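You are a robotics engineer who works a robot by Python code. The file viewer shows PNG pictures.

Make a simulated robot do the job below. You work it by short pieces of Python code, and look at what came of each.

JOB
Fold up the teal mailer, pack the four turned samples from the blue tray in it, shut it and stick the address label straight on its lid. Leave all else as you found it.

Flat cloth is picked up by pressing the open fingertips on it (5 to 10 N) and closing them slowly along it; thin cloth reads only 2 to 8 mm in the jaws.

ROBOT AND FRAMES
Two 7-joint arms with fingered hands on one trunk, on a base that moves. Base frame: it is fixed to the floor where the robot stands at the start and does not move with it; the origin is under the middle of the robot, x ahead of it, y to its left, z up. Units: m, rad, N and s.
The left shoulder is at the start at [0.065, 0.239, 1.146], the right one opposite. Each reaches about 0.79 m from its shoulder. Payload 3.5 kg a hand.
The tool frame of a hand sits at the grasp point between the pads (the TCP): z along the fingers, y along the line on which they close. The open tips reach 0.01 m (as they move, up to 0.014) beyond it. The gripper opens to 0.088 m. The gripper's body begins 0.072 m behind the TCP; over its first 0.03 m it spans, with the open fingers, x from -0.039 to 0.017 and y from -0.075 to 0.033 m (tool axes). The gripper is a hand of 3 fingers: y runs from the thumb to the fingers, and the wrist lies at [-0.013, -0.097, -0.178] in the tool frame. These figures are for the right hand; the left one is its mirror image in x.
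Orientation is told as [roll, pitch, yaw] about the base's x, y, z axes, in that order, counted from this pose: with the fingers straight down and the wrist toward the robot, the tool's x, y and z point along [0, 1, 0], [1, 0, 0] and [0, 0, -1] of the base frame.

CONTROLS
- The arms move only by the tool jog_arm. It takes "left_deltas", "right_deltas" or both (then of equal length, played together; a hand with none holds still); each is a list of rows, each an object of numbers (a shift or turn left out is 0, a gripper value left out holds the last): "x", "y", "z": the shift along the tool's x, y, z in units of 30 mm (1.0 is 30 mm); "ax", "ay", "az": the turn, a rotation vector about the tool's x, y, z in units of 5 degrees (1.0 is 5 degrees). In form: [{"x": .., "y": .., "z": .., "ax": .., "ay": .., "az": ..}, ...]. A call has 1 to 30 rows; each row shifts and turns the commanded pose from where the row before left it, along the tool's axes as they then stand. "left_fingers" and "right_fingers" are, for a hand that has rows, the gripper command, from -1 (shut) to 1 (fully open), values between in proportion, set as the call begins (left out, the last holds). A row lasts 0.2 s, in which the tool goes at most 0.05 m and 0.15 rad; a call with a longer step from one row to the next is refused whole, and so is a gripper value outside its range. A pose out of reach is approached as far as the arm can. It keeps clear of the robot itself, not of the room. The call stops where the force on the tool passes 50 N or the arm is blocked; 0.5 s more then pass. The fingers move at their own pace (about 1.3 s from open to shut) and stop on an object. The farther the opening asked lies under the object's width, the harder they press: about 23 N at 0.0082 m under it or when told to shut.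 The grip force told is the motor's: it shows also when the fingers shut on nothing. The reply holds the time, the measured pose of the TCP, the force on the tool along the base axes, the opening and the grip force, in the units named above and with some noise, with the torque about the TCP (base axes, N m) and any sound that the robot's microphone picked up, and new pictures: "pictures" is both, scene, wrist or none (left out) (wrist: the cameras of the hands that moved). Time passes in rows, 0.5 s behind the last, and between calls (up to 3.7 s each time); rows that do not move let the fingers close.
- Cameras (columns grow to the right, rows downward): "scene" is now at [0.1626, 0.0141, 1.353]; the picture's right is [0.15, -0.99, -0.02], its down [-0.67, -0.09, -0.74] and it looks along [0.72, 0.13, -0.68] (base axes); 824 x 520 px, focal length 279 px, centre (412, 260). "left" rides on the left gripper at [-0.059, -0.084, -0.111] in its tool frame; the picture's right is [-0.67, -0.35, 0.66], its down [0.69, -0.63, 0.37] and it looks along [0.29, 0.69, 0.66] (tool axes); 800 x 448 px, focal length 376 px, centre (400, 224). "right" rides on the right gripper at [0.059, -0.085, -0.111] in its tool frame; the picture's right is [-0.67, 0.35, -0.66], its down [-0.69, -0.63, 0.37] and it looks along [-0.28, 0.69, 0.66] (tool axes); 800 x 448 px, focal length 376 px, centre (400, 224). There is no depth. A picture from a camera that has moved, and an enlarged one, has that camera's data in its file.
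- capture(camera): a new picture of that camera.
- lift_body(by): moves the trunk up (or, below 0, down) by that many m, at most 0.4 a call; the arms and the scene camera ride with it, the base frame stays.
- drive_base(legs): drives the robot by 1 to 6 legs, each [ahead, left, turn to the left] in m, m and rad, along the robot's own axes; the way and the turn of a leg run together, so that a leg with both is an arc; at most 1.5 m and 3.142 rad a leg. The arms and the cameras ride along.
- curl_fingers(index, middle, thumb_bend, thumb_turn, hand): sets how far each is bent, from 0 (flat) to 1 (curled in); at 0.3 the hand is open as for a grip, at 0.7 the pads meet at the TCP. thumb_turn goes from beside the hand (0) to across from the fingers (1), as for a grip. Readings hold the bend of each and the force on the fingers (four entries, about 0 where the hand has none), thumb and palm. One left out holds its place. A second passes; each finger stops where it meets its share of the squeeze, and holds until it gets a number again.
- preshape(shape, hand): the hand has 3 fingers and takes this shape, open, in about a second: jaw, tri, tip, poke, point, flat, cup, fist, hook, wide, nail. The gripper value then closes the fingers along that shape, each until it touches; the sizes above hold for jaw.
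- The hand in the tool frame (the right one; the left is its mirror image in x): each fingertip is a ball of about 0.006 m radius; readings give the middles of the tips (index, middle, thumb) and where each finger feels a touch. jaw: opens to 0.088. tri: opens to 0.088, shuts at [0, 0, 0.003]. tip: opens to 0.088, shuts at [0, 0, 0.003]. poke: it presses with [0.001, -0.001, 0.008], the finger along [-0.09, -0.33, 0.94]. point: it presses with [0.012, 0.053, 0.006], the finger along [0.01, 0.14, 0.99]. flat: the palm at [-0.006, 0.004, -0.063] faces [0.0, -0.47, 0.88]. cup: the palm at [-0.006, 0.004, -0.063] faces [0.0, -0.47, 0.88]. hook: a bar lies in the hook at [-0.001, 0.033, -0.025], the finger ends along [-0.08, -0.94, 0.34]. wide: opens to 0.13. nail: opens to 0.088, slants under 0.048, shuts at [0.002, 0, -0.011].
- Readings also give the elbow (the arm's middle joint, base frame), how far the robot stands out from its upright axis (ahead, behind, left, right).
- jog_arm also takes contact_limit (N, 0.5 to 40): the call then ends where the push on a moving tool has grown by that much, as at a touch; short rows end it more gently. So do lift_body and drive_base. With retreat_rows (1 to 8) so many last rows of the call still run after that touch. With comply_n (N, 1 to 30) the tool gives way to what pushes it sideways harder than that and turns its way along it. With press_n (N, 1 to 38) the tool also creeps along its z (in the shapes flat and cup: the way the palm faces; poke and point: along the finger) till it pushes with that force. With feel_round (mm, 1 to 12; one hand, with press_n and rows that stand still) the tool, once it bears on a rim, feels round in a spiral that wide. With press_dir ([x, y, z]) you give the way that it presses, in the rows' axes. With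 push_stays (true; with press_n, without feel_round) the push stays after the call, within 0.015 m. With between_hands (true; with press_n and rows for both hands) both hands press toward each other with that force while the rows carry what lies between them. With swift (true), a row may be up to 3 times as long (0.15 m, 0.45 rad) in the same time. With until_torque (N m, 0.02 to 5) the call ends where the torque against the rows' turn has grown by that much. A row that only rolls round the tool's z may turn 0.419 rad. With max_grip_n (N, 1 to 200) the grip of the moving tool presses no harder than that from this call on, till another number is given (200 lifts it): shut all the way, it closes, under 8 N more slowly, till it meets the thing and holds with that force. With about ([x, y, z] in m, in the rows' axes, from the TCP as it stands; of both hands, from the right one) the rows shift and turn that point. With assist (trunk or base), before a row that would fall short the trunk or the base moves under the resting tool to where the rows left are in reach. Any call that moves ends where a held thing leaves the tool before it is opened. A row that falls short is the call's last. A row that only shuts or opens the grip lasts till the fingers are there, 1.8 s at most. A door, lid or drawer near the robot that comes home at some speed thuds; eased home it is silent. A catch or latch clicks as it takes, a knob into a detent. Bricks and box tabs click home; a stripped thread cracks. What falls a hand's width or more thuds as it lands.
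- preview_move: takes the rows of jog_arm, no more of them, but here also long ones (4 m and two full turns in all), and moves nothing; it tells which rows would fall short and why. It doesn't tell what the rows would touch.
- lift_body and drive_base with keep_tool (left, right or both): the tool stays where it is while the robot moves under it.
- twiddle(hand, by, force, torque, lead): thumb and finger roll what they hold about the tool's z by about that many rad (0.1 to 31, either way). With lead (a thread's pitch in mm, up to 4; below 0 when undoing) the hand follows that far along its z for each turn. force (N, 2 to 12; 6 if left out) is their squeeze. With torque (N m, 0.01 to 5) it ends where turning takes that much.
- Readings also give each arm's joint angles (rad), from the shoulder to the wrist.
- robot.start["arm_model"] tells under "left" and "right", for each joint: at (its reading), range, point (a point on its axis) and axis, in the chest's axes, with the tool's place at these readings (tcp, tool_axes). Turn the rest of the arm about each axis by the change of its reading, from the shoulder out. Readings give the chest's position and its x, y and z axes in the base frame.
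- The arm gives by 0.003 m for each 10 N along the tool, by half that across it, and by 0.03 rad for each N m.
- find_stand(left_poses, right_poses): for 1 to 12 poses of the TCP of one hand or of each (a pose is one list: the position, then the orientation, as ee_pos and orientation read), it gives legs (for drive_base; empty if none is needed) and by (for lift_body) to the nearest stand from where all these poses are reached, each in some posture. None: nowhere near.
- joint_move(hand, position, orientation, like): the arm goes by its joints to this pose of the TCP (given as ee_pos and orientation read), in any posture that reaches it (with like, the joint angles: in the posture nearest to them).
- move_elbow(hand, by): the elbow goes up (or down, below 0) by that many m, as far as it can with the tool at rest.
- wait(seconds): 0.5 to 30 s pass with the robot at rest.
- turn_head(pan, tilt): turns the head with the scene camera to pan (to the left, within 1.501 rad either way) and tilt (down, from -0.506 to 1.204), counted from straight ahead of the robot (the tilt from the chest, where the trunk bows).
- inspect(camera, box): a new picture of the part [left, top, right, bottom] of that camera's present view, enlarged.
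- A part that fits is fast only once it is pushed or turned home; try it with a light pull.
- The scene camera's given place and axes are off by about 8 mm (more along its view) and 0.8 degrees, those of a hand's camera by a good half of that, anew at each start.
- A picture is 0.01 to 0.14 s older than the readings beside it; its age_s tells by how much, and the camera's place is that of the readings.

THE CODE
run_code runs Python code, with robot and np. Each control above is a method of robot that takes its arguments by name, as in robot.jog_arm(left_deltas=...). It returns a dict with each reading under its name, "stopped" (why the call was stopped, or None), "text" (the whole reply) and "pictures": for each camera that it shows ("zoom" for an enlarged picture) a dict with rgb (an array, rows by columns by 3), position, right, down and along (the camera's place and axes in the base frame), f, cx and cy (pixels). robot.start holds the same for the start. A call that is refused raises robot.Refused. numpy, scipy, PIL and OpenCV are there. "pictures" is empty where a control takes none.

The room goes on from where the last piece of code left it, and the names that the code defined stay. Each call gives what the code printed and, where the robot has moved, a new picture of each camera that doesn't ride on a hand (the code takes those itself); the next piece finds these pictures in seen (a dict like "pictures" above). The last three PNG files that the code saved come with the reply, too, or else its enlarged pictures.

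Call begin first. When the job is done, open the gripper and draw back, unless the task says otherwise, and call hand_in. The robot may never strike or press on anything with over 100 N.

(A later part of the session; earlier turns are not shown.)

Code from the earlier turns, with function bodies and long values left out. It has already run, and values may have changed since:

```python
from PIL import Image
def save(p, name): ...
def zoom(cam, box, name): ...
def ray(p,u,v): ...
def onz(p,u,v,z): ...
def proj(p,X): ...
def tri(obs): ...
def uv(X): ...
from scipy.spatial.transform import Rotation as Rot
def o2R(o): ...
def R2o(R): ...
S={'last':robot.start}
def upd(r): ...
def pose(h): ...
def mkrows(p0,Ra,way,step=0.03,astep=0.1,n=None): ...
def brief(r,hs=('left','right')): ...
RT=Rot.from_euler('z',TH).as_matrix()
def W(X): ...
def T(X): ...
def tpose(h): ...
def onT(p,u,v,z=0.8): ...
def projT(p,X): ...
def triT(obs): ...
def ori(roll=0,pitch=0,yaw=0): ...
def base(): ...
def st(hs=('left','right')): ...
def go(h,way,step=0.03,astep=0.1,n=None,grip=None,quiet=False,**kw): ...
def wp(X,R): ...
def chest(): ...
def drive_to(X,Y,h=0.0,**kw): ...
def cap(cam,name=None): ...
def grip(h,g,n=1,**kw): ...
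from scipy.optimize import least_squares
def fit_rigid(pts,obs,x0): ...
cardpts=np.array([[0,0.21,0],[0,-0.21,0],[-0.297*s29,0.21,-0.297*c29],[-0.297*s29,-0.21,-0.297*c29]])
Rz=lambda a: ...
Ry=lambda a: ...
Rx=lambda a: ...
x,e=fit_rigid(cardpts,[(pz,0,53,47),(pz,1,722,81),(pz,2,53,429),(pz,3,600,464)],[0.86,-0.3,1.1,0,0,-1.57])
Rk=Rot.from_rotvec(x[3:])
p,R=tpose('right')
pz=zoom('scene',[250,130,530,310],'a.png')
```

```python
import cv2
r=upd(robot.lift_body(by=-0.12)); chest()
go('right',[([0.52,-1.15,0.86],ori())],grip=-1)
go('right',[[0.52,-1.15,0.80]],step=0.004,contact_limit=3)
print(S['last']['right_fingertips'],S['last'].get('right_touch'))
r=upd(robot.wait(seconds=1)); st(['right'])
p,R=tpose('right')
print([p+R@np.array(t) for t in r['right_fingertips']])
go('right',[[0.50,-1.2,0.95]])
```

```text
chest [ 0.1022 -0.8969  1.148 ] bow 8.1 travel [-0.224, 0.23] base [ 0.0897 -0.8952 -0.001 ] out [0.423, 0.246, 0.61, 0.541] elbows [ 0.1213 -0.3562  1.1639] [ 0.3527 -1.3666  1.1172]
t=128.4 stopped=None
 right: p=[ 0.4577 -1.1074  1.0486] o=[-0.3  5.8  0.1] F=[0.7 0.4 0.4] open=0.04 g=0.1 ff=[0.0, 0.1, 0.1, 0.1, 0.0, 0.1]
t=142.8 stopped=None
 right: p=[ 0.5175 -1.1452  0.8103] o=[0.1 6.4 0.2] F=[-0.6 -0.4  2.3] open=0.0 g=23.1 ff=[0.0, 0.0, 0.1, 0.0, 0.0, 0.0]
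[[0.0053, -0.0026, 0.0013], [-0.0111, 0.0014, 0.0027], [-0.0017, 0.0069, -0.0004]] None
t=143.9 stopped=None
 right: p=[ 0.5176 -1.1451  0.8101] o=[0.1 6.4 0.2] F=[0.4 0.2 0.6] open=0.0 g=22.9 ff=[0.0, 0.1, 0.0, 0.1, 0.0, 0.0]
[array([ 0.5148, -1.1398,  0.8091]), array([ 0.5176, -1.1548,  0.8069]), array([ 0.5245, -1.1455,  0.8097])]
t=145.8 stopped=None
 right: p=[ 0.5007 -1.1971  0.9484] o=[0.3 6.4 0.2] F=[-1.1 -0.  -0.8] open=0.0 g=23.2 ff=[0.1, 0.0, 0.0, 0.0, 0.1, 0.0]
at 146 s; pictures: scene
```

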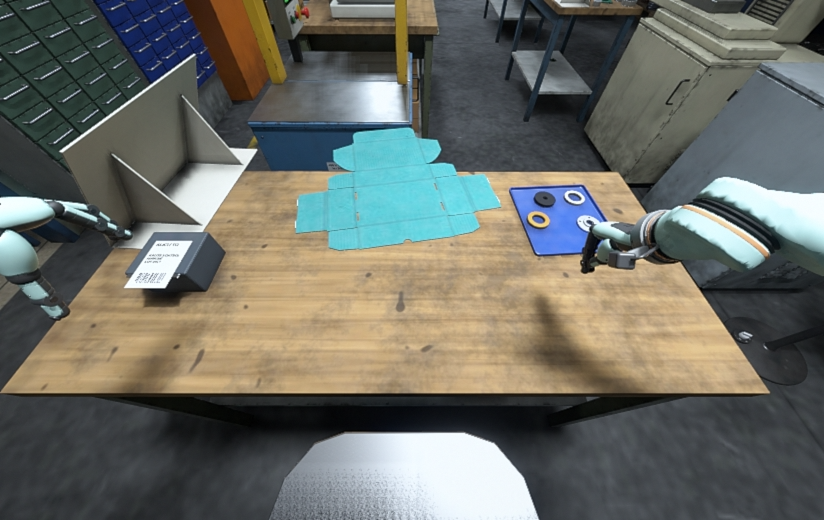

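```python
STD=('time_s','left_','right_','trunk travel','robot x','stands out','chest ','head pan')
def remarks(r):
    for l in r['text'].split('\n'):
        if not l.startswith(STD) and 'joints allow' not in l: print('   >>',l)
def go(h,way,step=0.03,astep=0.1,n=None,grip=None,quiet=False,**kw):
    p,R=tpose(h)
    w=[]
    for x in way:
        if isinstance(x,tuple): w.append((np.array(x[0],float),x[1]))
        else: w.append((np.array(x,float), w[-1][1] if w else R))
    rows=mkrows(p,R,w,step,astep,n)
    while rows:
        a={h+'_deltas':rows[:30]}; rows=rows[30:]
        if grip is not None: a[h+'_fingers']=grip
        r=upd(robot.jog_arm(**a,**kw)); remarks(r)
        if r['stopped']: break
    p,R=tpose(h); e=np.linalg.norm(p-w[-1][0]); ea=np.degrees(Rot.from_matrix(R.T@w[-1][1]).magnitude())
    S['err']=(e,ea)
    if e>0.006 or ea>2.5: print(f'   !! {h} off target by {e*1000:.0f} mm, {ea:.1f} deg')
    if not quiet: st([h])
    return r
ZT=0.801
def topview(p,X0,X1,Y0,Y1,z,res=0.0006,name=None,grid=0.05):
    H=int((X1-X0)/res); Wd=int((Y1-Y0)/res)
    Xs=X1-(np.arange(H)+0.5)*res; Ys=Y1-(np.arange(Wd)+0.5)*res
    XX,YY=np.meshgrid(Xs,Ys,indexing='ij')
    P=np.stack([XX,YY,np.full_like(XX,z)],-1)@RT.T-np.array(p['position'])
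    d=P@np.array(p['along']); u=p['cx']+p['f']*(P@np.array(p['right']))/d; v=p['cy']+p['f']*(P@np.array(p['down']))/d
    im=cv2.remap(p['rgb'],(u-0.5).astype(np.float32),(v-0.5).astype(np.float32),cv2.INTER_CUBIC)
    im=np.ascontiguousarray(im)
    if grid:
        for X in np.arange(np.ceil(X0/grid)*grid,X1,grid):
            i=int((X1-X)/res); cv2.line(im,(0,i),(8,i),(255,0,0),1); cv2.putText(im,f'{X:.2f}',(10,i+4),0,0.4,(255,0,0),1)
        for Y in np.arange(np.ceil(Y0/grid)*grid,Y1,grid):
            j=int((Y1-Y)/res); cv2.line(im,(j,0),(j,8),(255,0,0),1); cv2.putText(im,f'{Y:.2f}',(j-18,20),0,0.4,(255,0,0),1)
    if name: Image.fromarray(im).save(name)
    return im
pz=zoom('scene',[285,120,510,262],'a.png')
im=topview(pz,0.62,1.24,-1.17,-0.55,0.811,name='b.png')
```

```text
at 148 s; pictures: a.png, b.png
```

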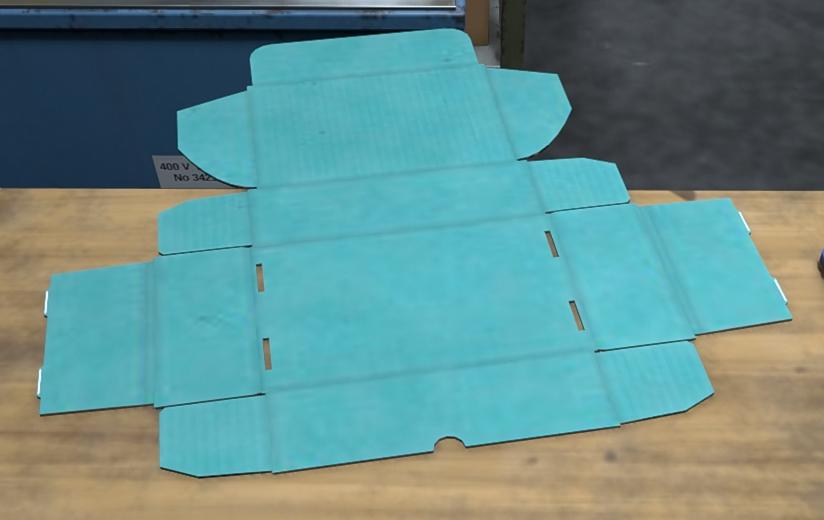

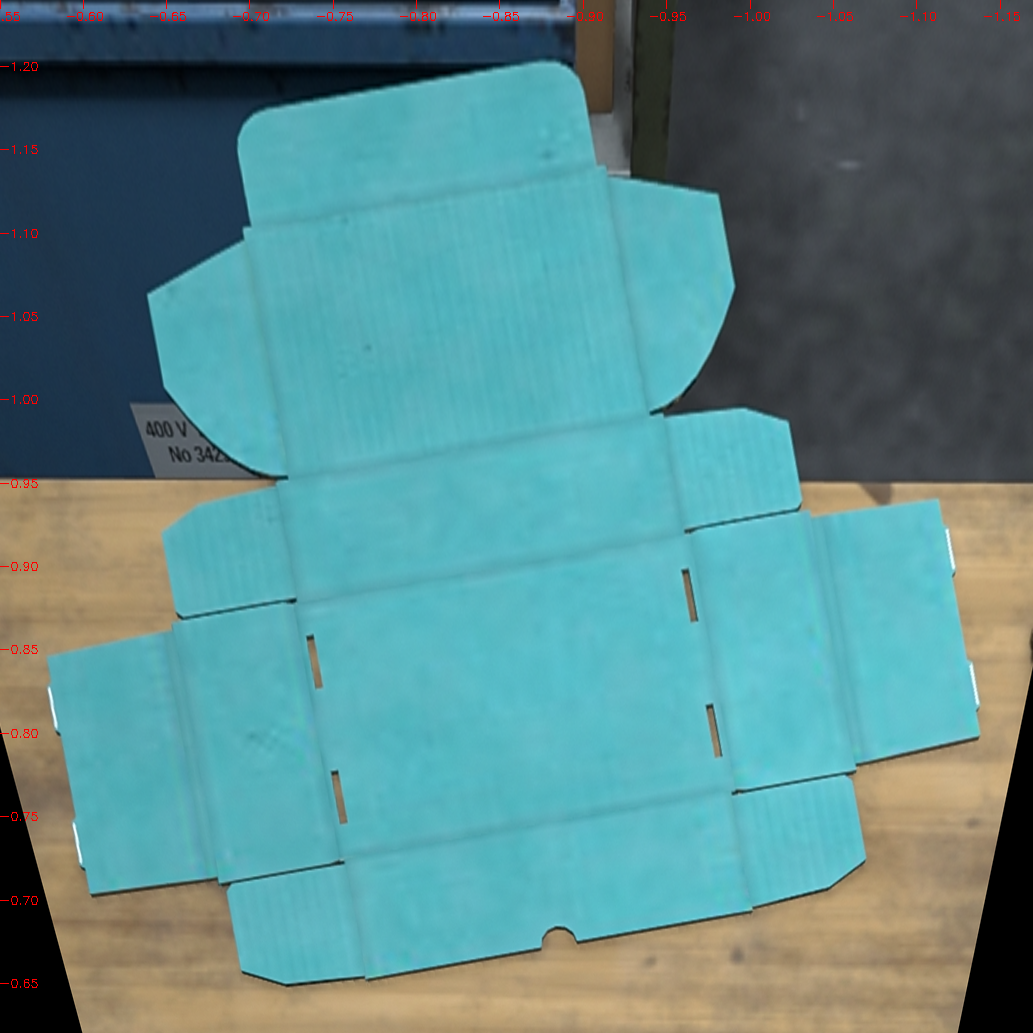

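```python
go('right',[([0.55,-0.93,1.08],ori(0,0,80))],grip=0)
r=upd(robot.turn_head(pan=0,tilt=0.5))
def zoom_at(cam,X,half,name=None,p=None):
    p=p or cap(cam); c=projT(p,X); d=(W(X)-np.array(p['position']))@np.array(p['along']); hw=p['f']*half/d
    Hh,Ww=p['rgb'].shape[:2]; hh=hw*Hh/Ww
    box=[max(0,c[0]-hw),max(0,c[1]-hh),min(Ww,c[0]+hw),min(Hh,c[1]+hh)]
    r=robot.inspect(camera=cam,box=[int(round(b)) for b in box]); q=r['pictures']['zoom']
    if name: save(q,name)
    return q
ims=[]
for sh,g in (('jaw',None),('nail',None),('nail',-0.7),('poke',None),('point',None),('flat',None)):
    r=upd(robot.preshape(shape=sh,hand='right'))
    if g is not None: r=grip('right',g)
    print(sh,r['right_fingertips'],r['right_bend'],r['right_opening'])
    p,R=tpose('right'); q=zoom_at('scene',p-R[:,2]*0.05,0.16)
    ims.append(q['rgb'][:,100:724])
Image.fromarray(np.vstack([np.hstack(ims[:3]),np.hstack(ims[3:])])).save('a.png')
```

```text
>> right hand out of reach, approached as far as the arm can: row 9 (row 9: joint 7 at its end (1 is at the shoulder); short by 0.007 m and 0.035 rad)
   >> stops so far: 1
   !! right off target by 113 mm, 30.3 deg
t=152.5 stopped=None
 right: p=[ 0.5331 -1.0313  1.0317] o=[ 0.9  2.4 49.8] F=[ 0.6 -0.  -0.4] open=0.0436 g=0.1 ff=[0.0, 0.0, 0.1, 0.0, 0.0, 0.0]
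jaw [[0.006, 0.049, 0.0024], [-0.009, 0.0501, 0.0027], [-0.0005, -0.0493, 0.0011]] [0.31, 0.3, 0.37, 0.98] 0.0794
nail [[0.0016, 0.0491, 0.0019], [-0.0066, -0.0033, -0.0381], [-0.0005, -0.0493, 0.0011]] [0.3, 0.92, 0.34, 0.97] 0.0829
t=158.9 stopped=None
 right: p=[ 0.533  -1.0313  1.0319] o=[ 0.9  2.4 49.9] F=[ 0.4  0.8 -0.8] open=0.0152 g=0.1 ff=[0.0, 0.0, 0.0, 0.0, 0.1, 0.0]
nail [[0.002, 0.012, -0.0117], [-0.0064, -0.003, -0.04], [0.0018, -0.015, -0.0118]] [0.73, 0.93, 0.5, 1.0] 0.0152
poke [[0.001, 0.0057, 0.0037], [-0.0073, -0.003, -0.037], [0.009, 0.0021, -0.0326]] [0.65, 0.91, 1.0, 0.94] 0.0002
point [[0.0116, 0.0531, -0.001], [-0.0081, -0.0062, -0.0457], [0.0167, 0.0275, -0.0225]] [0.29, 0.98, 0.97, 0.59] 0.0806
flat [[0.0101, 0.0788, -0.019], [-0.0086, 0.0835, -0.0101], [0.0366, 0.0464, -0.0405]] [0.02, 0.06, 0.33, 0.14] 0.0806
at 163 s; pictures: scene, a.png
```

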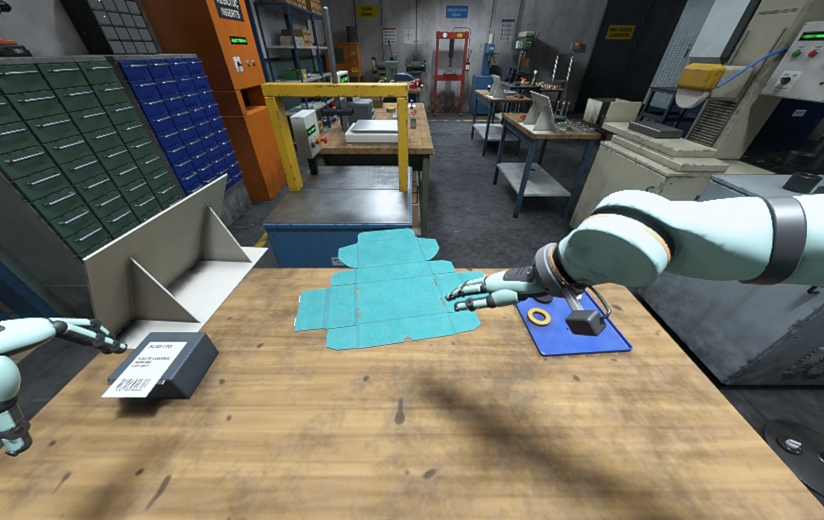

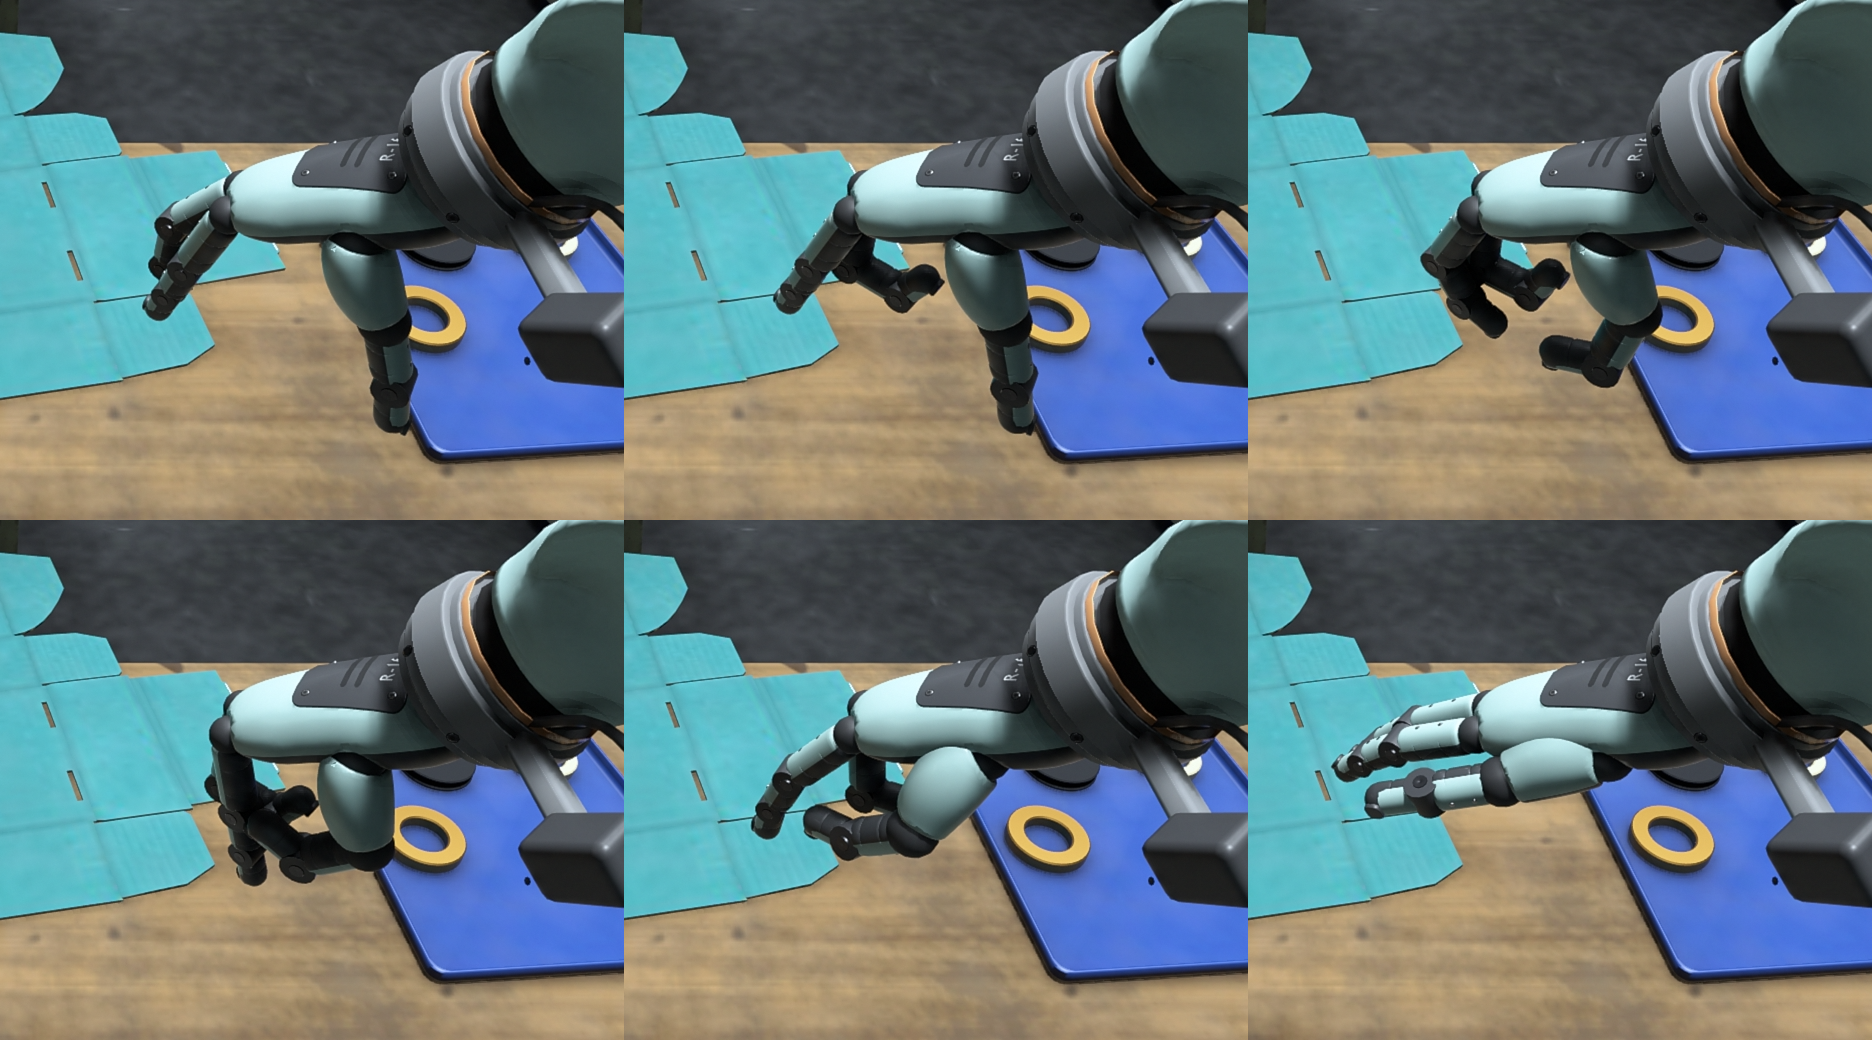

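```python
AM=robot.start['arm_model']
def rodr(a,t):
    K=np.array([[0,-a[2],a[1]],[a[2],0,-a[0]],[-a[1],a[0],0]]); return np.eye(3)+np.sin(t)*K+(1-np.cos(t))*K@K
MOD={}
for h in ('left','right'):
    m=AM[h]; ax=np.array(m['axis']); ax/=np.linalg.norm(ax,axis=1)[:,None]
    U,_,Vt=np.linalg.svd(np.array(m['tool_axes']).T)
    MOD[h]=dict(q0=np.array(m['at']),lo=np.array(m['range'])[:,0],hi=np.array(m['range'])[:,1],pt=np.array(m['point']),ax=ax,tcp=np.array(m['tcp']),R=U@Vt)
def chestT():
    r=S['last']; A=np.array(r['chest axes']).T; U,_,Vt=np.linalg.svd(A); return T(r['chest position']), RT.T@(U@Vt)
def fk(h,q,ch=None):
    m=MOD[h]; c,A=ch or chestT(); R=A.copy(); t=c.copy(); P=[];Z=[]
    for i in range(7):
        P.append(R@m['pt'][i]+t); Z.append(R@m['ax'][i])
        Ri=rodr(m['ax'][i],q[i]-m['q0'][i]); t=t+R@(m['pt'][i]-Ri@m['pt'][i]); R=R@Ri
    return R@m['tcp']+t, R@m['R'], np.array(P), np.array(Z)
def ik(h,p,R,q,ch=None,it=60,qref=None):
    m=MOD[h]; q=np.array(q,float); ch=ch or chestT(); mid=(m['lo']+m['hi'])/2; rng=(m['hi']-m['lo'])/2
    for k in range(it):
        pc,Rc,P,Z=fk(h,q,ch)
        e=np.r_[p-pc,0.3*Rot.from_matrix(R@Rc.T).as_rotvec()]
        J=np.vstack([np.cross(Z,pc-P).T,0.3*Z.T])
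        Ji=J.T@np.linalg.inv(J@J.T+1e-4*np.eye(6))
        g=-0.15*((q-mid)/rng)**7 if k<it-8 else np.zeros(7)
        dq=Ji@e+(np.eye(7)-Ji@J)@g
        n=np.abs(dq).max()
        if n>0.3: dq*=0.3/n
        q=np.clip(q+dq,m['lo']+0.02,m['hi']-0.02)
        if np.linalg.norm(e)<2e-4 and n<3e-3: break
    pc,Rc,P,Z=fk(h,q,ch)
    err=np.linalg.norm(np.r_[p-pc,0.3*Rot.from_matrix(R@Rc.T).as_rotvec()])
    return q,err,np.min(np.minimum(q-m['lo'],m['hi']-q)),P
def qnow(h): return np.array(S['last'][h+'_joint angles'])
for h in ('left','right'):
    p,R,P,Z=fk(h,qnow(h)); print(h,qnow(h),p-tpose(h)[0],P[3],T(S['last'][h+'_elbow']),P[5])
rng_=np.random.default_rng(0)
def postures(h,p,R,n=30,ch=None,show=True):
    m=MOD[h]; out=[]
    for i in range(n):
        q0=m['lo']+(m['hi']-m['lo'])*(0.15+0.7*rng_.random(7))
        q,e,mg,P=ik(h,np.array(p,float),R,q0,ch)
        if e<2e-3 and not any(np.abs(q-o[0]).max()<0.35 for o in out): out.append((q,mg,P[3]))
    out.sort(key=lambda o:-o[1])
    if show:
        for o in out[:8]: print('  ',np.round(o[0],2),round(o[1],2),np.round(o[2],2))
    return out
print('right');_=postures('right',[0.55,-1.05,0.85],ori(0,0,30))
print('left');_=postures('left',[0.55,-0.75,0.85],ori(0,0,-30))
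```

```text
left [-0.419  1.55   1.066  2.505  2.054 -1.709  1.37 ] [-0.0035  0.0007  0.0003] [ 0.1168 -0.3539  1.166 ] [ 0.1159 -0.3538  1.1655] [ 0.3094 -0.546   1.2587]
right [ 1.995  1.365 -1.724  2.166 -1.684  0.843 -3.005] [-0.0049  0.0009  0.0014] [ 0.3343 -1.3461  1.2807] [ 0.3358 -1.3459  1.2826] [ 0.4816 -1.1084  1.2148]
right
   [ 0.42  0.36 -0.2   2.08  1.11 -1.9   0.64] 0.43 [ 0.26 -1.23  0.88]
   [ 0.78  1.01 -0.84  2.1   1.12 -1.3   1.02] 0.41 [ 0.32 -1.35  1.02]
   [ 1.45  1.18 -1.69  2.11  0.89 -0.84  1.41] 0.4 [ 0.37 -1.34  1.16]
   [ 0.39 -0.07  0.09  2.08  0.95 -2.14  0.34] 0.33 [ 0.24 -1.11  0.86]
   [ 1.23  1.18 -1.42  2.11 -2.67  0.96 -2.38] 0.19 [ 0.36 -1.36  1.12]
   [ 0.41 -0.21  0.18  2.08  2.48  2.18  1.83] 0.19 [ 0.24 -1.07  0.86]
left
   [ 0.4   0.21 -0.13  2.08  1.05 -2.    0.57] 0.44 [ 0.25 -0.61  0.86]
   [ 0.52  0.64 -0.43  2.08  1.13 -1.68  0.83] 0.43 [ 0.28 -0.5   0.92]
   [ 1.6   1.13 -1.86  2.11  0.82 -0.79  1.55] 0.4 [ 0.39 -0.47  1.19]
   [ 1.13  1.13 -1.28  2.11  1.02 -1.06  1.24] 0.4 [ 0.36 -0.44  1.1 ]
   [ 0.41 -0.21  0.15  2.08  2.48  2.16  1.86] 0.19 [ 0.24 -0.72  0.86]
   [ 1.52  1.15 -1.76  2.11 -2.71  0.84 -2.1 ] 0.15 [ 0.38 -0.46  1.17]
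at 163 s; pictures: none, as the robot has not moved
```

```python
def shape(h,s):
    r=upd(robot.preshape(shape=s,hand=h)); return r
def jmove(h,p,R,like):
    r=upd(robot.joint_move(hand=h,position=[float(a) for a in W(p)],orientation=[float(a) for a in R2o(RT@R)],like=[float(a) for a in like])); remarks(r); st([h]); print(qnow(h),T(r[h+'_elbow'])); return r
shape('right','poke'); shape('left','poke')
jmove('right',[0.58,-1.08,1.0],ori(0,0,20),[0.9,1.0,-0.9,2.0,1.1,-1.3,1.0])
go('left',[([0.45,-0.66,1.05],ori(0,0,-10))])
jmove('left',[0.58,-0.72,1.0],ori(0,0,-20),[0.9,1.0,-0.9,2.0,1.1,-1.3,1.0])
print(S['last']['left_fingertips'],S['last']['right_fingertips'])
for h,p in (('left',[0.74,-0.73,0.81]),('right',[0.785,-1.0,0.81])):
    for pit in (0,-15,-30):
        q,e,mg,P=ik(h,np.array(p),ori(0,pit,-10 if h=='left' else 10),qnow(h)); print(h,pit,q,e,mg)
```

```text
>> stops so far: 1
t=169.3 stopped=None
 right: p=[ 0.5792 -1.0814  0.9999] o=[ 0.2  0.1 20. ] F=[ 0.6 -0.   0.7] open=0.0 g=0.0 ff=[0.0, 0.0, 0.1, 0.1, 0.0, 0.1]
[ 1.312  1.307 -1.002  2.147  1.553 -1.372  1.269] [ 0.3457 -1.3739  1.1692]
   >> stops so far: 1
t=170.7 stopped=None
 left: p=[ 0.4492 -0.6613  1.0483] o=[  0.1   0.2 -10. ] F=[-0.  -0.1  0.2] open=0.0 g=0.2 ff=[0.1, 0.0, 0.0, 0.1, 0.1, 0.1]
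   >> stops so far: 1
t=174.0 stopped=None
 left: p=[ 0.5803 -0.7197  1.0003] o=[ -0.3   0.  -20.2] F=[ 0.3 -1.1  0.5] open=0.0 g=0.2 ff=[0.1, 0.1, 0.1, 0.0, 0.0, 0.0]
[ 1.293  1.276 -0.977  2.15   1.546 -1.405  1.293] [ 0.3504 -0.4255  1.1634]
[[-0.0018, -0.0002, 0.0032], [0.008, -0.0032, -0.0401], [-0.0059, -0.0023, -0.0345]] [[0.002, 0.0014, 0.0026], [-0.0084, -0.0024, -0.039], [0.005, -0.0021, -0.0339]]
left 0 [ 1.1605  0.701  -1.0964  1.2135  1.1082 -1.0211  0.9885] 1.7991652970781916e-07 1.1023981060560282
left -15 [ 1.0109  0.7505 -1.0394  1.3934  0.6328 -0.8625  1.2244] 7.660460708353086e-08 1.119861555573376
left -30 [ 0.8297  0.7154 -0.9227  1.4544  0.081  -0.7304  1.4524] 2.9363663047826543e-07 1.058884653680744
right 0 [ 1.3091  0.4191 -1.1326  0.7741  1.1743 -0.9304  0.828 ] 4.361597291094838e-06 0.7391581646382271
right -15 [ 1.1713  0.5227 -1.1156  1.0595  0.661  -0.7885  1.1811] 1.1441348621215549e-07 0.9241108460154588
right -30 [ 1.003   0.5134 -1.0018  1.1584  0.0631 -0.6892  1.4812] 4.760853463442092e-07 0.9148156589089214
at 174 s; pictures: scene
```

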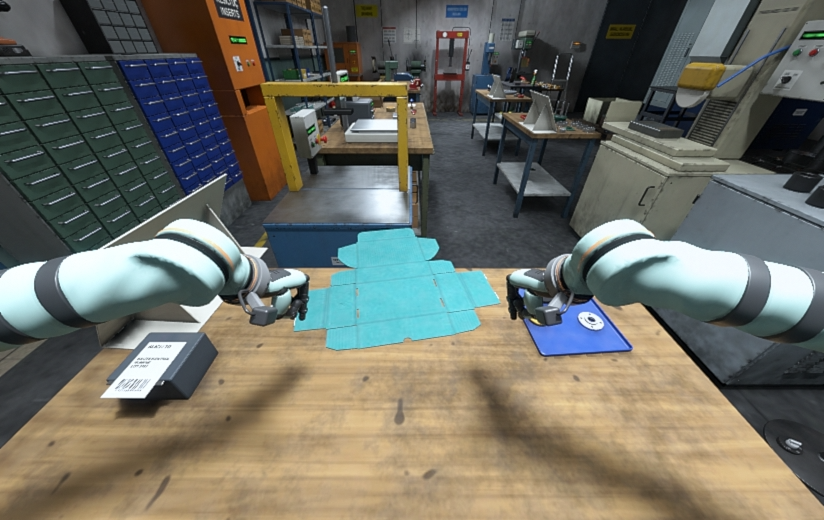

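```python
STD=STD+('stops so far',)
def normway(h,way):
    p,R=tpose(h); w=[]
    for x in way:
        if isinstance(x,tuple): w.append((np.array(x[0],float),x[1]))
        else: w.append((np.array(x,float), w[-1][1] if w else R))
    return p,R,w
def go2(wl,wr,step=0.03,astep=0.1,gl=None,gr=None,quiet=False,**kw):
    pl,Rl,wl=normway('left',wl); pr,Rr,wr=normway('right',wr)
    assert len(wl)==len(wr)
    L=[];Rr_=[]
    for a,b in zip(wl,wr):
        n=max(len(mkrows(pl,Rl,[a],step,astep)),len(mkrows(pr,Rr,[b],step,astep)))
        L+=mkrows(pl,Rl,[a],n=n); Rr_+=mkrows(pr,Rr,[b],n=n); pl,Rl=a; pr,Rr=b
    while L:
        a=dict(left_deltas=L[:30],right_deltas=Rr_[:30]); L=L[30:]; Rr_=Rr_[30:]
        if gl is not None: a['left_fingers']=gl
        if gr is not None: a['right_fingers']=gr
        r=upd(robot.jog_arm(**a,**kw)); remarks(r)
        if r['stopped']: break
    for h,w in (('left',wl),('right',wr)):
        p,R=tpose(h); e=np.linalg.norm(p-w[-1][0]); ea=np.degrees(Rot.from_matrix(R.T@w[-1][1]).magnitude())
        if e>0.006 or ea>2.5: print(f'   !! {h} off target by {e*1000:.0f} mm, {ea:.1f} deg')
    if not quiet: st()
    return r
def tips(h):
    p,R=tpose(h); return np.array([p+R@np.array(t) for t in S['last'][h+'_fingertips']])
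r=upd(robot.turn_head(pan=0,tilt=0.85))
go2([([0.745,-0.712,0.90],ori(0,-5,-10)),[0.745,-0.712,0.822]],[([0.795,-1.015,0.90],ori(0,-5,10)),[0.795,-1.015,0.822]])
r=upd(robot.jog_arm(left_deltas=[{}]*10,right_deltas=[{}]*10,press_n=3,press_dir=[0,0,1])); remarks(r); st()
print(tips('left'),tips('right'))
```

```text
t=178.2 stopped=None
 left: p=[ 0.7451 -0.7126  0.8236] o=[ 0.2 -5.  -9.9] F=[ 0.4 -0.2  0.2] open=0.0 g=0.0 ff=[0.0, 0.0, 0.1, 0.1, 0.1, 0.0]
 right: p=[ 0.7955 -1.0138  0.8211] o=[-0.2 -5.2 10. ] F=[0.4 0.4 0.1] open=0.0 g=0.0 ff=[0.0, 0.0, 0.0, 0.0, 0.1, 0.1]
t=180.5 stopped=None
 left: p=[ 0.7479 -0.7114  0.8125] o=[ 0.2 -5.  -9.9] F=[-0.5 -0.5  1.7] open=0.0 g=0.0 ff=[1.2, 0.0, 0.1, 0.0, 0.0, 0.0]
 right: p=[ 0.798  -1.0125  0.8123] o=[-0.2 -5.3 10. ] F=[ 1.1 -1.2  1.3] open=0.0 g=0.0 ff=[1.7, 0.1, 0.1, 0.0, 0.1, 0.0]
[[ 0.7477 -0.7132  0.8093]
 [ 0.7427 -0.7025  0.8522]
 [ 0.7417 -0.7164  0.8466]] [[ 0.7992 -1.0103  0.8098]
 [ 0.7935 -1.0217  0.8509]
 [ 0.7919 -1.0084  0.8458]]
at 180 s; pictures: scene
```

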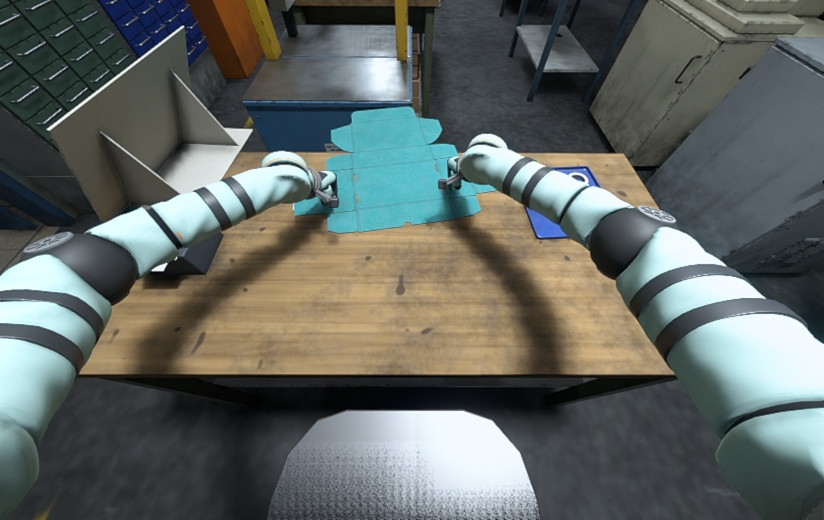

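```python
def drag2(c0,c1,dyaw,N=3,k=3,step=0.012):
    pl,Rl=tpose('left'); pr,Rr=tpose('right'); wl=[];wr=[]
    c0=np.array([*c0,0.]);c1=np.array([*c1,0.])
    for i in range(1,k+1):
        f=i/k; c=c0+(c1-c0)*f; Q=Rz(dyaw*f)
        wl.append((c+Q@(pl-c0),Rl)); wr.append((c+Q@(pr-c0),Rr))
    return go2(wl,wr,step=step,press_n=N,press_dir=[float(a) for a in Rl.T@np.array([0,0,-1.])])
drag2((0.82,-0.86),(0.70,-0.88),-5)
```

```text
t=183.4 stopped=None
 left: p=[ 0.6394 -0.7272  0.8087] o=[  0.2  -5.2 -10. ] F=[ 0.1 -0.2  2.1] open=0.0 g=0.0 ff=[2.4, 0.1, 0.0, 0.1, 0.0, 0.0]
 right: p=[ 0.6644 -1.0297  0.8101] o=[-0.1 -5.4 10. ] F=[1.5 2.  4.6] open=0.0 g=0.1 ff=[5.2, 0.0, 0.1, 0.0, 0.0, 0.1]
at 183 s; pictures: scene
```

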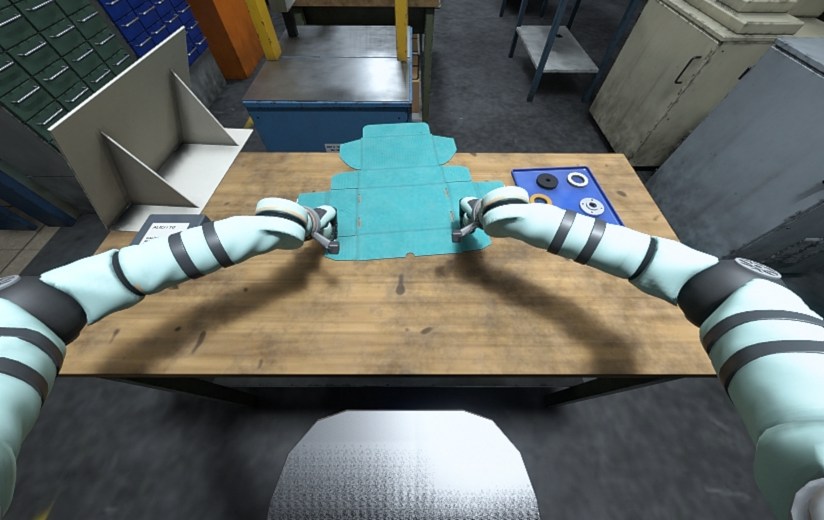

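```python
drag2((0.70,-0.88),(0.55,-0.90),-5.2)
pl,Rl=tpose('left'); pr,Rr=tpose('right')
go2([pl+[0,0,0.03],([0.45,-0.62,0.98],ori(0,0,-30))],[pr+[0,0,0.03],([0.45,-1.18,0.98],ori(0,0,30))])
CAL=[]
CAL.append(('left',cap('left','a.png'))); CAL.append(('right',cap('right','b.png')))
```

```text
t=186.9 stopped=None
 left: p=[ 0.504  -0.7418  0.811 ] o=[  0.2  -5.2 -10. ] F=[0.  1.  4.1] open=0.0 g=0.0 ff=[3.9, 0.1, 0.1, 0.0, 0.0, 0.1]
 right: p=[ 0.5009 -1.046   0.8102] o=[-0.1 -5.4 10. ] F=[ 1.6 -0.1  4. ] open=0.0 g=0.0 ff=[5.1, 0.1, 0.0, 0.1, 0.0, 0.1]
t=189.1 stopped=None
 left: p=[ 0.4504 -0.6209  0.9793] o=[ -0.1   0.  -30.1] F=[ 0.8 -0.   0. ] open=0.0 g=0.2 ff=[0.0, 0.1, 0.0, 0.0, 0.0, 0.0]
 right: p=[ 0.4507 -1.1811  0.9793] o=[ 0.2 -0.2 29.7] F=[-0.1  0.4  0.4] open=0.0 g=0.1 ff=[0.1, 0.0, 0.0, 0.0, 0.1, 0.1]
at 189 s; pictures: scene, a.png, b.png
```

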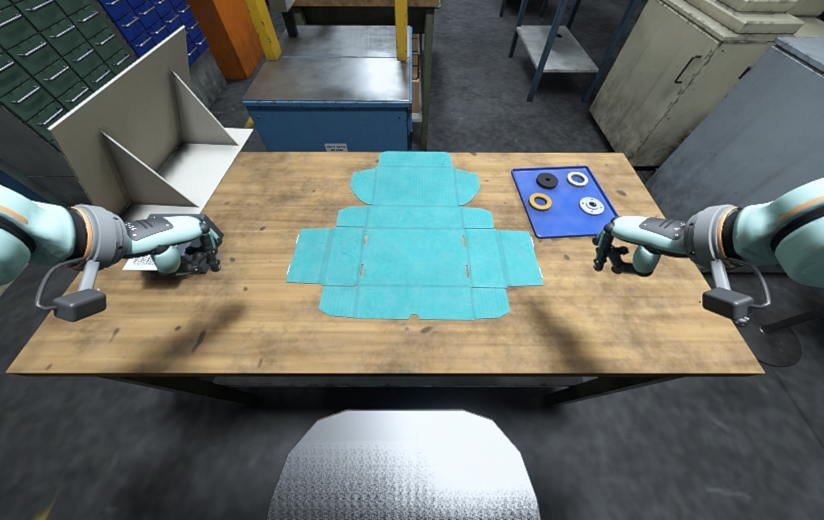

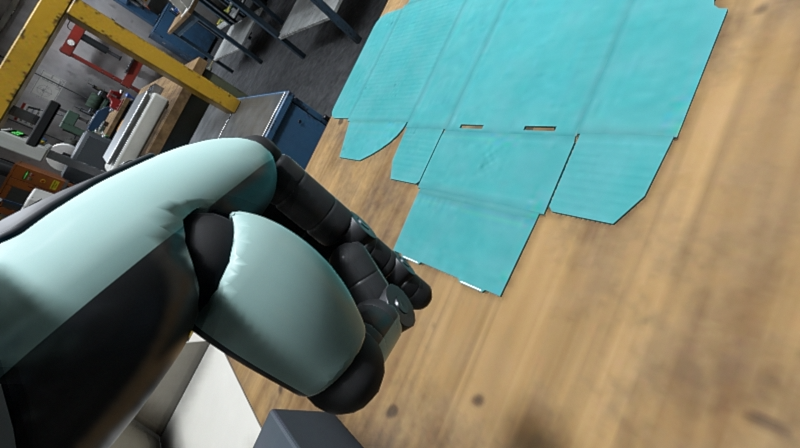

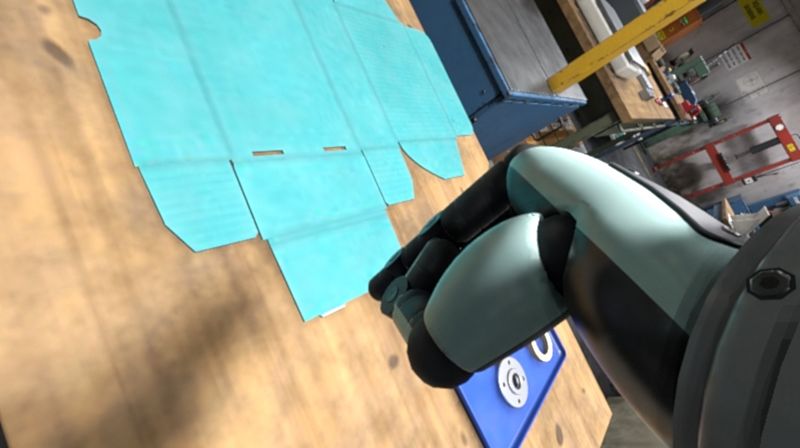

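```python
ref=zoom('scene',[270,140,560,330],'a.png'); CAL.append(('scene',ref))
for pan,tilt in ((0.5,0.9),(-0.5,0.9),(0,1.15),(0,0.55)):
    r=upd(robot.turn_head(pan=pan,tilt=tilt)); robot.wait(seconds=0.5); CAL.append(('scene',zoom_at('scene',[0.6,-0.9,0.8],0.38)))
r=upd(robot.turn_head(pan=0,tilt=0.85))
for (x,dy,z,ro,pi,ya) in [(0.55,0.2,1.05,0,25,-10),(0.45,0.12,0.95,0,0,5),(0.62,0.22,0.93,0,10,-55),(0.55,0.14,0.9,15,20,-20)]:
    go2([([x,-0.9+dy,z],ori(ro,pi,ya))],[([x,-0.9-dy,z],ori(-ro,pi,-ya))],quiet=True)
    upd(robot.wait(seconds=0.5))
    CAL.append(('left',cap('left'))); CAL.append(('right',cap('right')))
go2([([0.45,-0.62,0.98],ori(0,0,-30))],[([0.45,-1.18,0.98],ori(0,0,30))])
r=upd(robot.lift_body(by=0.15)); CAL.append(('scene',zoom_at('scene',[0.6,-0.9,0.8],0.38)))
r=upd(robot.lift_body(by=-0.15)); chest()
ims=[cv2.resize(p['rgb'],(400,240)) for c,p in CAL]
Image.fromarray(np.vstack([np.hstack(ims[i:i+4]) for i in range(0,16,4)])).save('b.png')
```

```text
>> right hand out of reach, approached as far as the arm can: row 5 (row 5: joint 1, 2 at its end (1 is at the shoulder); short by 0.019 m and 0.052 rad)
   !! left off target by 28 mm, 4.8 deg
   !! right off target by 46 mm, 8.0 deg
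   >> right hand out of reach, approached as far as the arm can: row 9 (row 9: joint 1, 2 at its end (1 is at the shoulder); short by 0.012 m and 0.07 rad)
   !! left off target by 33 mm, 10.4 deg
   !! right off target by 44 mm, 14.2 deg
   >> right hand out of reach, approached as far as the arm can: row 1 (row 1: joint 1, 2 at its end (1 is at the shoulder); short by 0.015 m and 0.07 rad)
   !! left off target by 67 mm, 22.1 deg
   !! right off target by 78 mm, 24.5 deg
t=210.0 stopped=None
 left: p=[ 0.452  -0.6216  0.9831] o=[ -0.1   0.3 -29.7] F=[0.9 0.2 0.1] open=0.0 g=0.1 ff=[0.0, 0.0, 0.1, 0.0, 0.0, 0.1]
 right: p=[ 0.4484 -1.1805  0.9801] o=[ 0.1  0.2 29.6] F=[-0.6  0.3  0.1] open=0.0 g=0.0 ff=[0.1, 0.0, 0.0, 0.0, 0.1, 0.0]
chest [ 0.1014 -0.8979  1.1475] bow 8.1 travel [-0.224, 0.23] base [ 0.0897 -0.8953 -0.001 ] out [0.401, 0.247, 0.589, 0.552] elbows [ 0.1718 -0.3873  1.2715] [ 0.1831 -1.3705  1.3324]
at 215 s; pictures: scene, a.png, b.png
```

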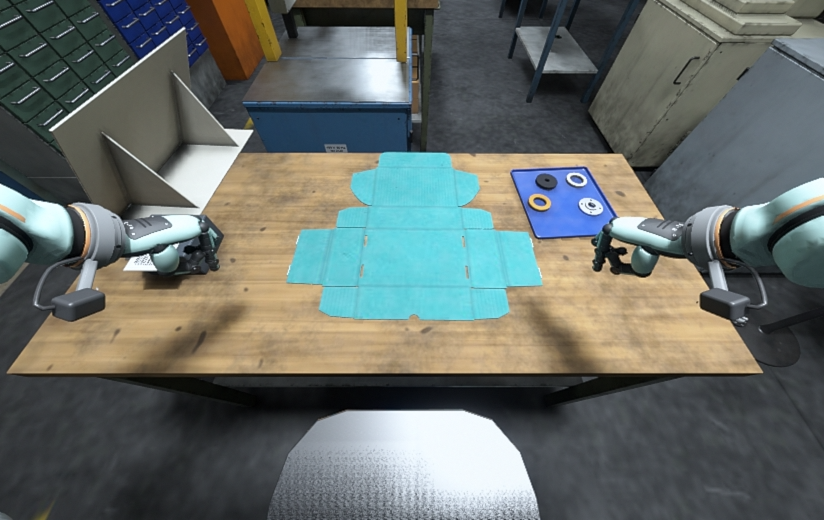

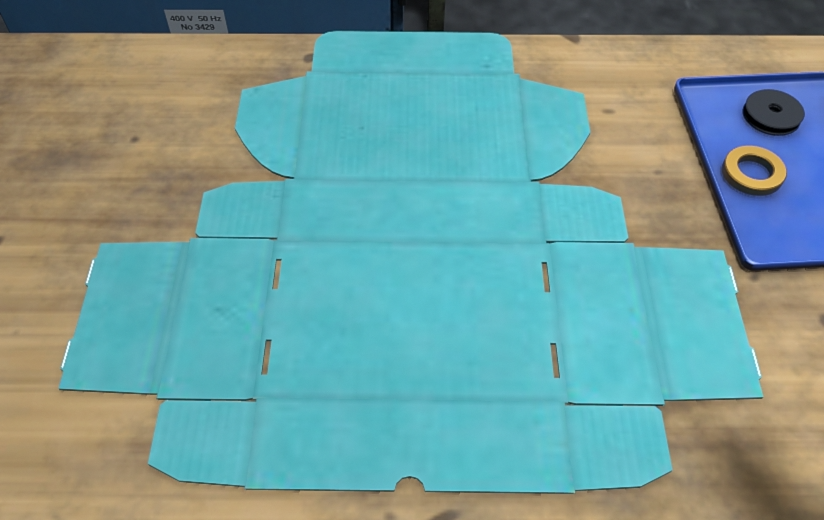

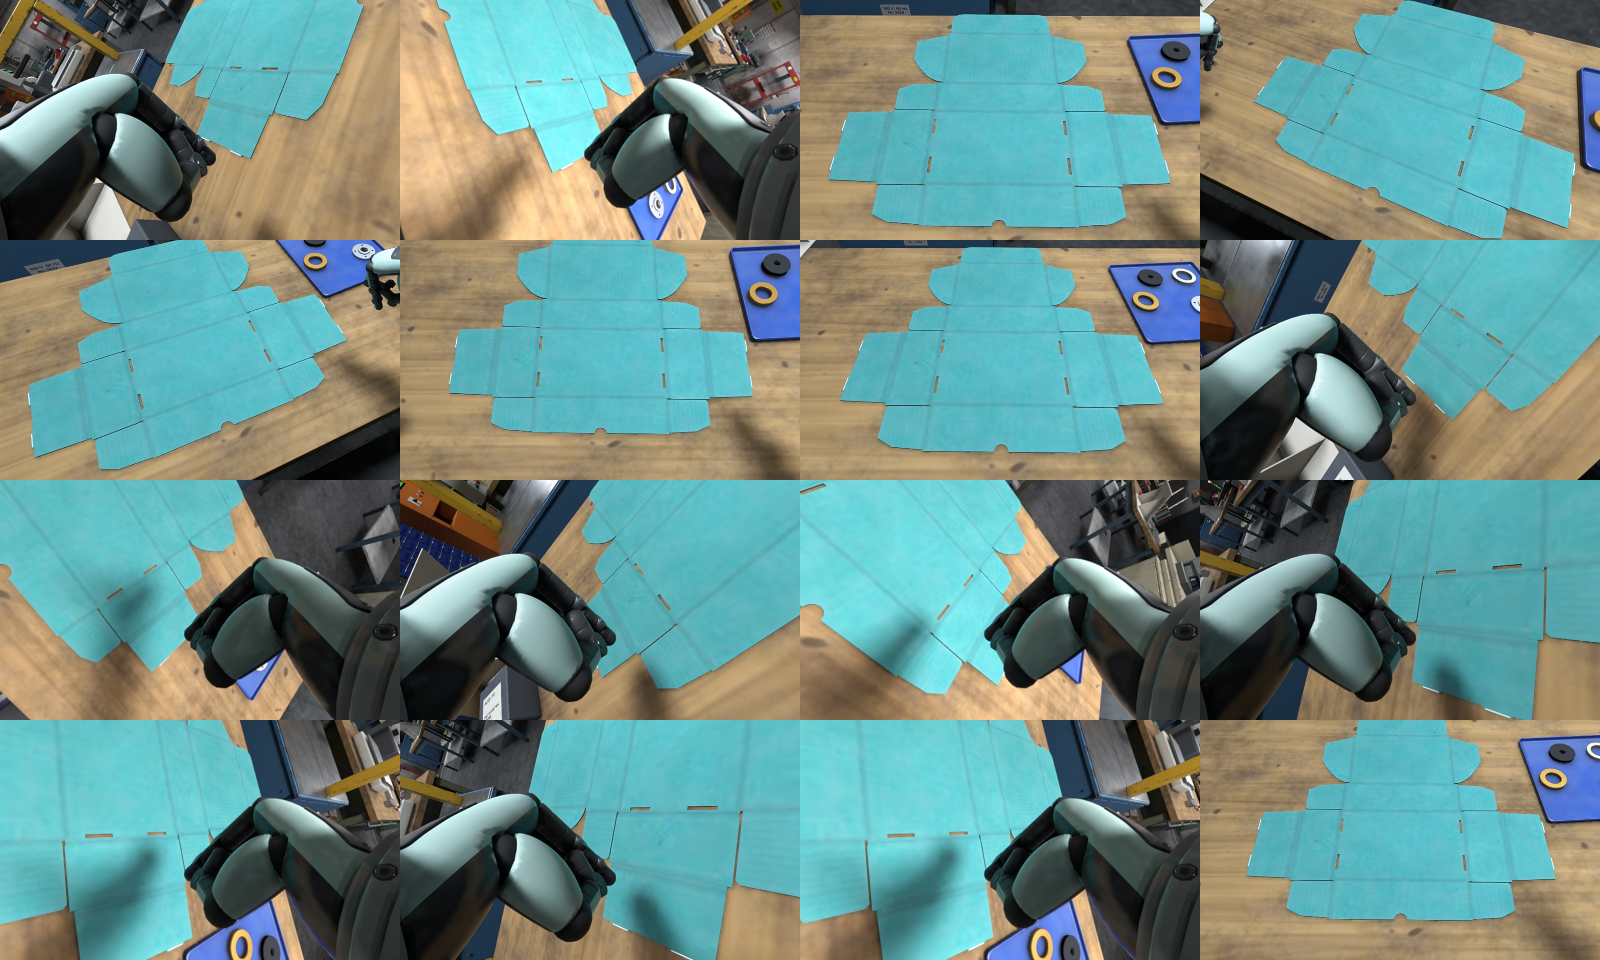

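```python
from scipy.spatial import cKDTree
from scipy import ndimage as ndi
def edgepts(p,stride=1):
    im=cv2.GaussianBlur(p['rgb'].astype(np.float32),(0,0),0.8); R_,G_,B_=im[...,0],im[...,1],im[...,2]
    s=(B_-R_)/(G_+10)
    teal=(s>0.2)&(G_>0.85*B_)&(G_>70)
    lab,n=ndi.label(teal); sizes=ndi.sum(teal,lab,range(1,n+1)); teal=np.isin(lab,1+np.where(sizes>3000)[0])
    wood=(s<-0.25)&(G_>60)&(R_>G_)
    near=ndi.binary_dilation(ndi.binary_opening(wood,iterations=2),iterations=6)
    cs,_=cv2.findContours(teal.astype(np.uint8),cv2.RETR_LIST,cv2.CHAIN_APPROX_NONE)
    pts=np.vstack([c[:,0,:] for c in cs if len(c)>20])
    H,Wd=teal.shape
    ok=near[pts[:,1],pts[:,0]]&(pts[:,0]>3)&(pts[:,0]<Wd-4)&(pts[:,1]>3)&(pts[:,1]<H-4)
    return pts[ok][::stride]+0.5
def corr(p,x):
    A=np.array([p['right'],p['down'],p['along']]).T; U,_,Vt=np.linalg.svd(A); A=U@Vt
    q=dict(p); q['position']=np.array(p['position'])+A@x[:3]; B=A@Rot.from_rotvec(x[3:]).as_matrix()
    q['right'],q['down'],q['along']=B[:,0],B[:,1],B[:,2]; return q
def backp(p,uv,z):
    d=np.array(p['along'])[None]+np.outer((uv[:,0]-p['cx'])/p['f'],p['right'])+np.outer((uv[:,1]-p['cy'])/p['f'],p['down'])
    o=np.array(p['position']); X=o+d*((z-o[2])/d[:,2])[:,None]; return X@RT
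ZC=0.8038
E=[edgepts(p,3) for c,p in CAL]; Eref=edgepts(ref)
idx={'scene':0,'left':6,'right':12}
x=np.zeros(18)
for it,thr in enumerate([0.02,0.015,0.01,0.006,0.004,0.003,0.003,0.002,0.002,0.002]):
    Pref=backp(corr(ref,x[:6]),Eref,ZC)[:,:2]; tree=cKDTree(Pref)
    _,nn=tree.query(Pref,k=12); Nn=[]
    for k in nn:
        D=Pref[k]-Pref[k].mean(0); Nn.append(np.linalg.svd(D)[2][1])
    Nn=np.array(Nn); M=[]
    for (c,p),e in zip(CAL,E):
        P=backp(corr(p,x[idx[c]:idx[c]+6]),e,ZC)[:,:2]; d,j=tree.query(P); M.append((d<thr,j))
    def res(x):
        Pref=backp(corr(ref,x[:6]),Eref,ZC)[:,:2]; out=[]
        for (c,p),e,(ok,j) in zip(CAL,E,M):
            if p is ref: continue
            P=backp(corr(p,x[idx[c]:idx[c]+6]),e[ok],ZC)[:,:2]
            out.append(((P-Pref[j[ok]])*Nn[j[ok]]).sum(1)/0.001/np.sqrt(max(ok.sum(),30)/10))
        out.append(x/np.array([.008]*3+[.014]*3+([.005]*3+[.008]*3)*2))
        return np.concatenate(out)
    x=least_squares(res,x).x
print(x.reshape(3,6)[:,:3]*1000, np.degrees(x.reshape(3,6)[:,3:]))
for (c,p),e,(ok,j) in zip(CAL,E,M):
    P=backp(corr(p,x[idx[c]:idx[c]+6]),e[ok],ZC)[:,:2]; print(c,len(e),ok.sum(),round(np.std(((P-Pref[j[ok]])*Nn[j[ok]]).sum(1))*1000,2))
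CX={c:x[i:i+6].copy() for c,i in idx.items()}
im=topview(corr(ref,CX['scene']),0.38,1.0,-1.21,-0.59,ZC,res=0.0005,name='a.png')
```

```text
[[ 7.6595  0.9672  5.7984]
 [ 0.1844  2.5023  7.1724]
 [ 0.2651  1.2063 -5.9008]] [[-0.071   0.4361  0.1526]
 [ 0.2995 -0.1464 -0.4133]
 [-0.2975  0.3277  0.4801]]
left 249 171 1.13
right 252 207 0.74
scene 659 659 0.03
scene 601 599 0.52
scene 608 607 0.7
scene 594 594 0.48
scene 621 619 0.63
left 247 245 0.64
right 243 203 1.09
left 239 225 0.7
right 246 229 0.53
left 222 198 0.85
right 165 136 0.67
left 228 198 0.49
right 161 159 0.82
scene 603 602 0.4
at 215 s; pictures: a.png
```

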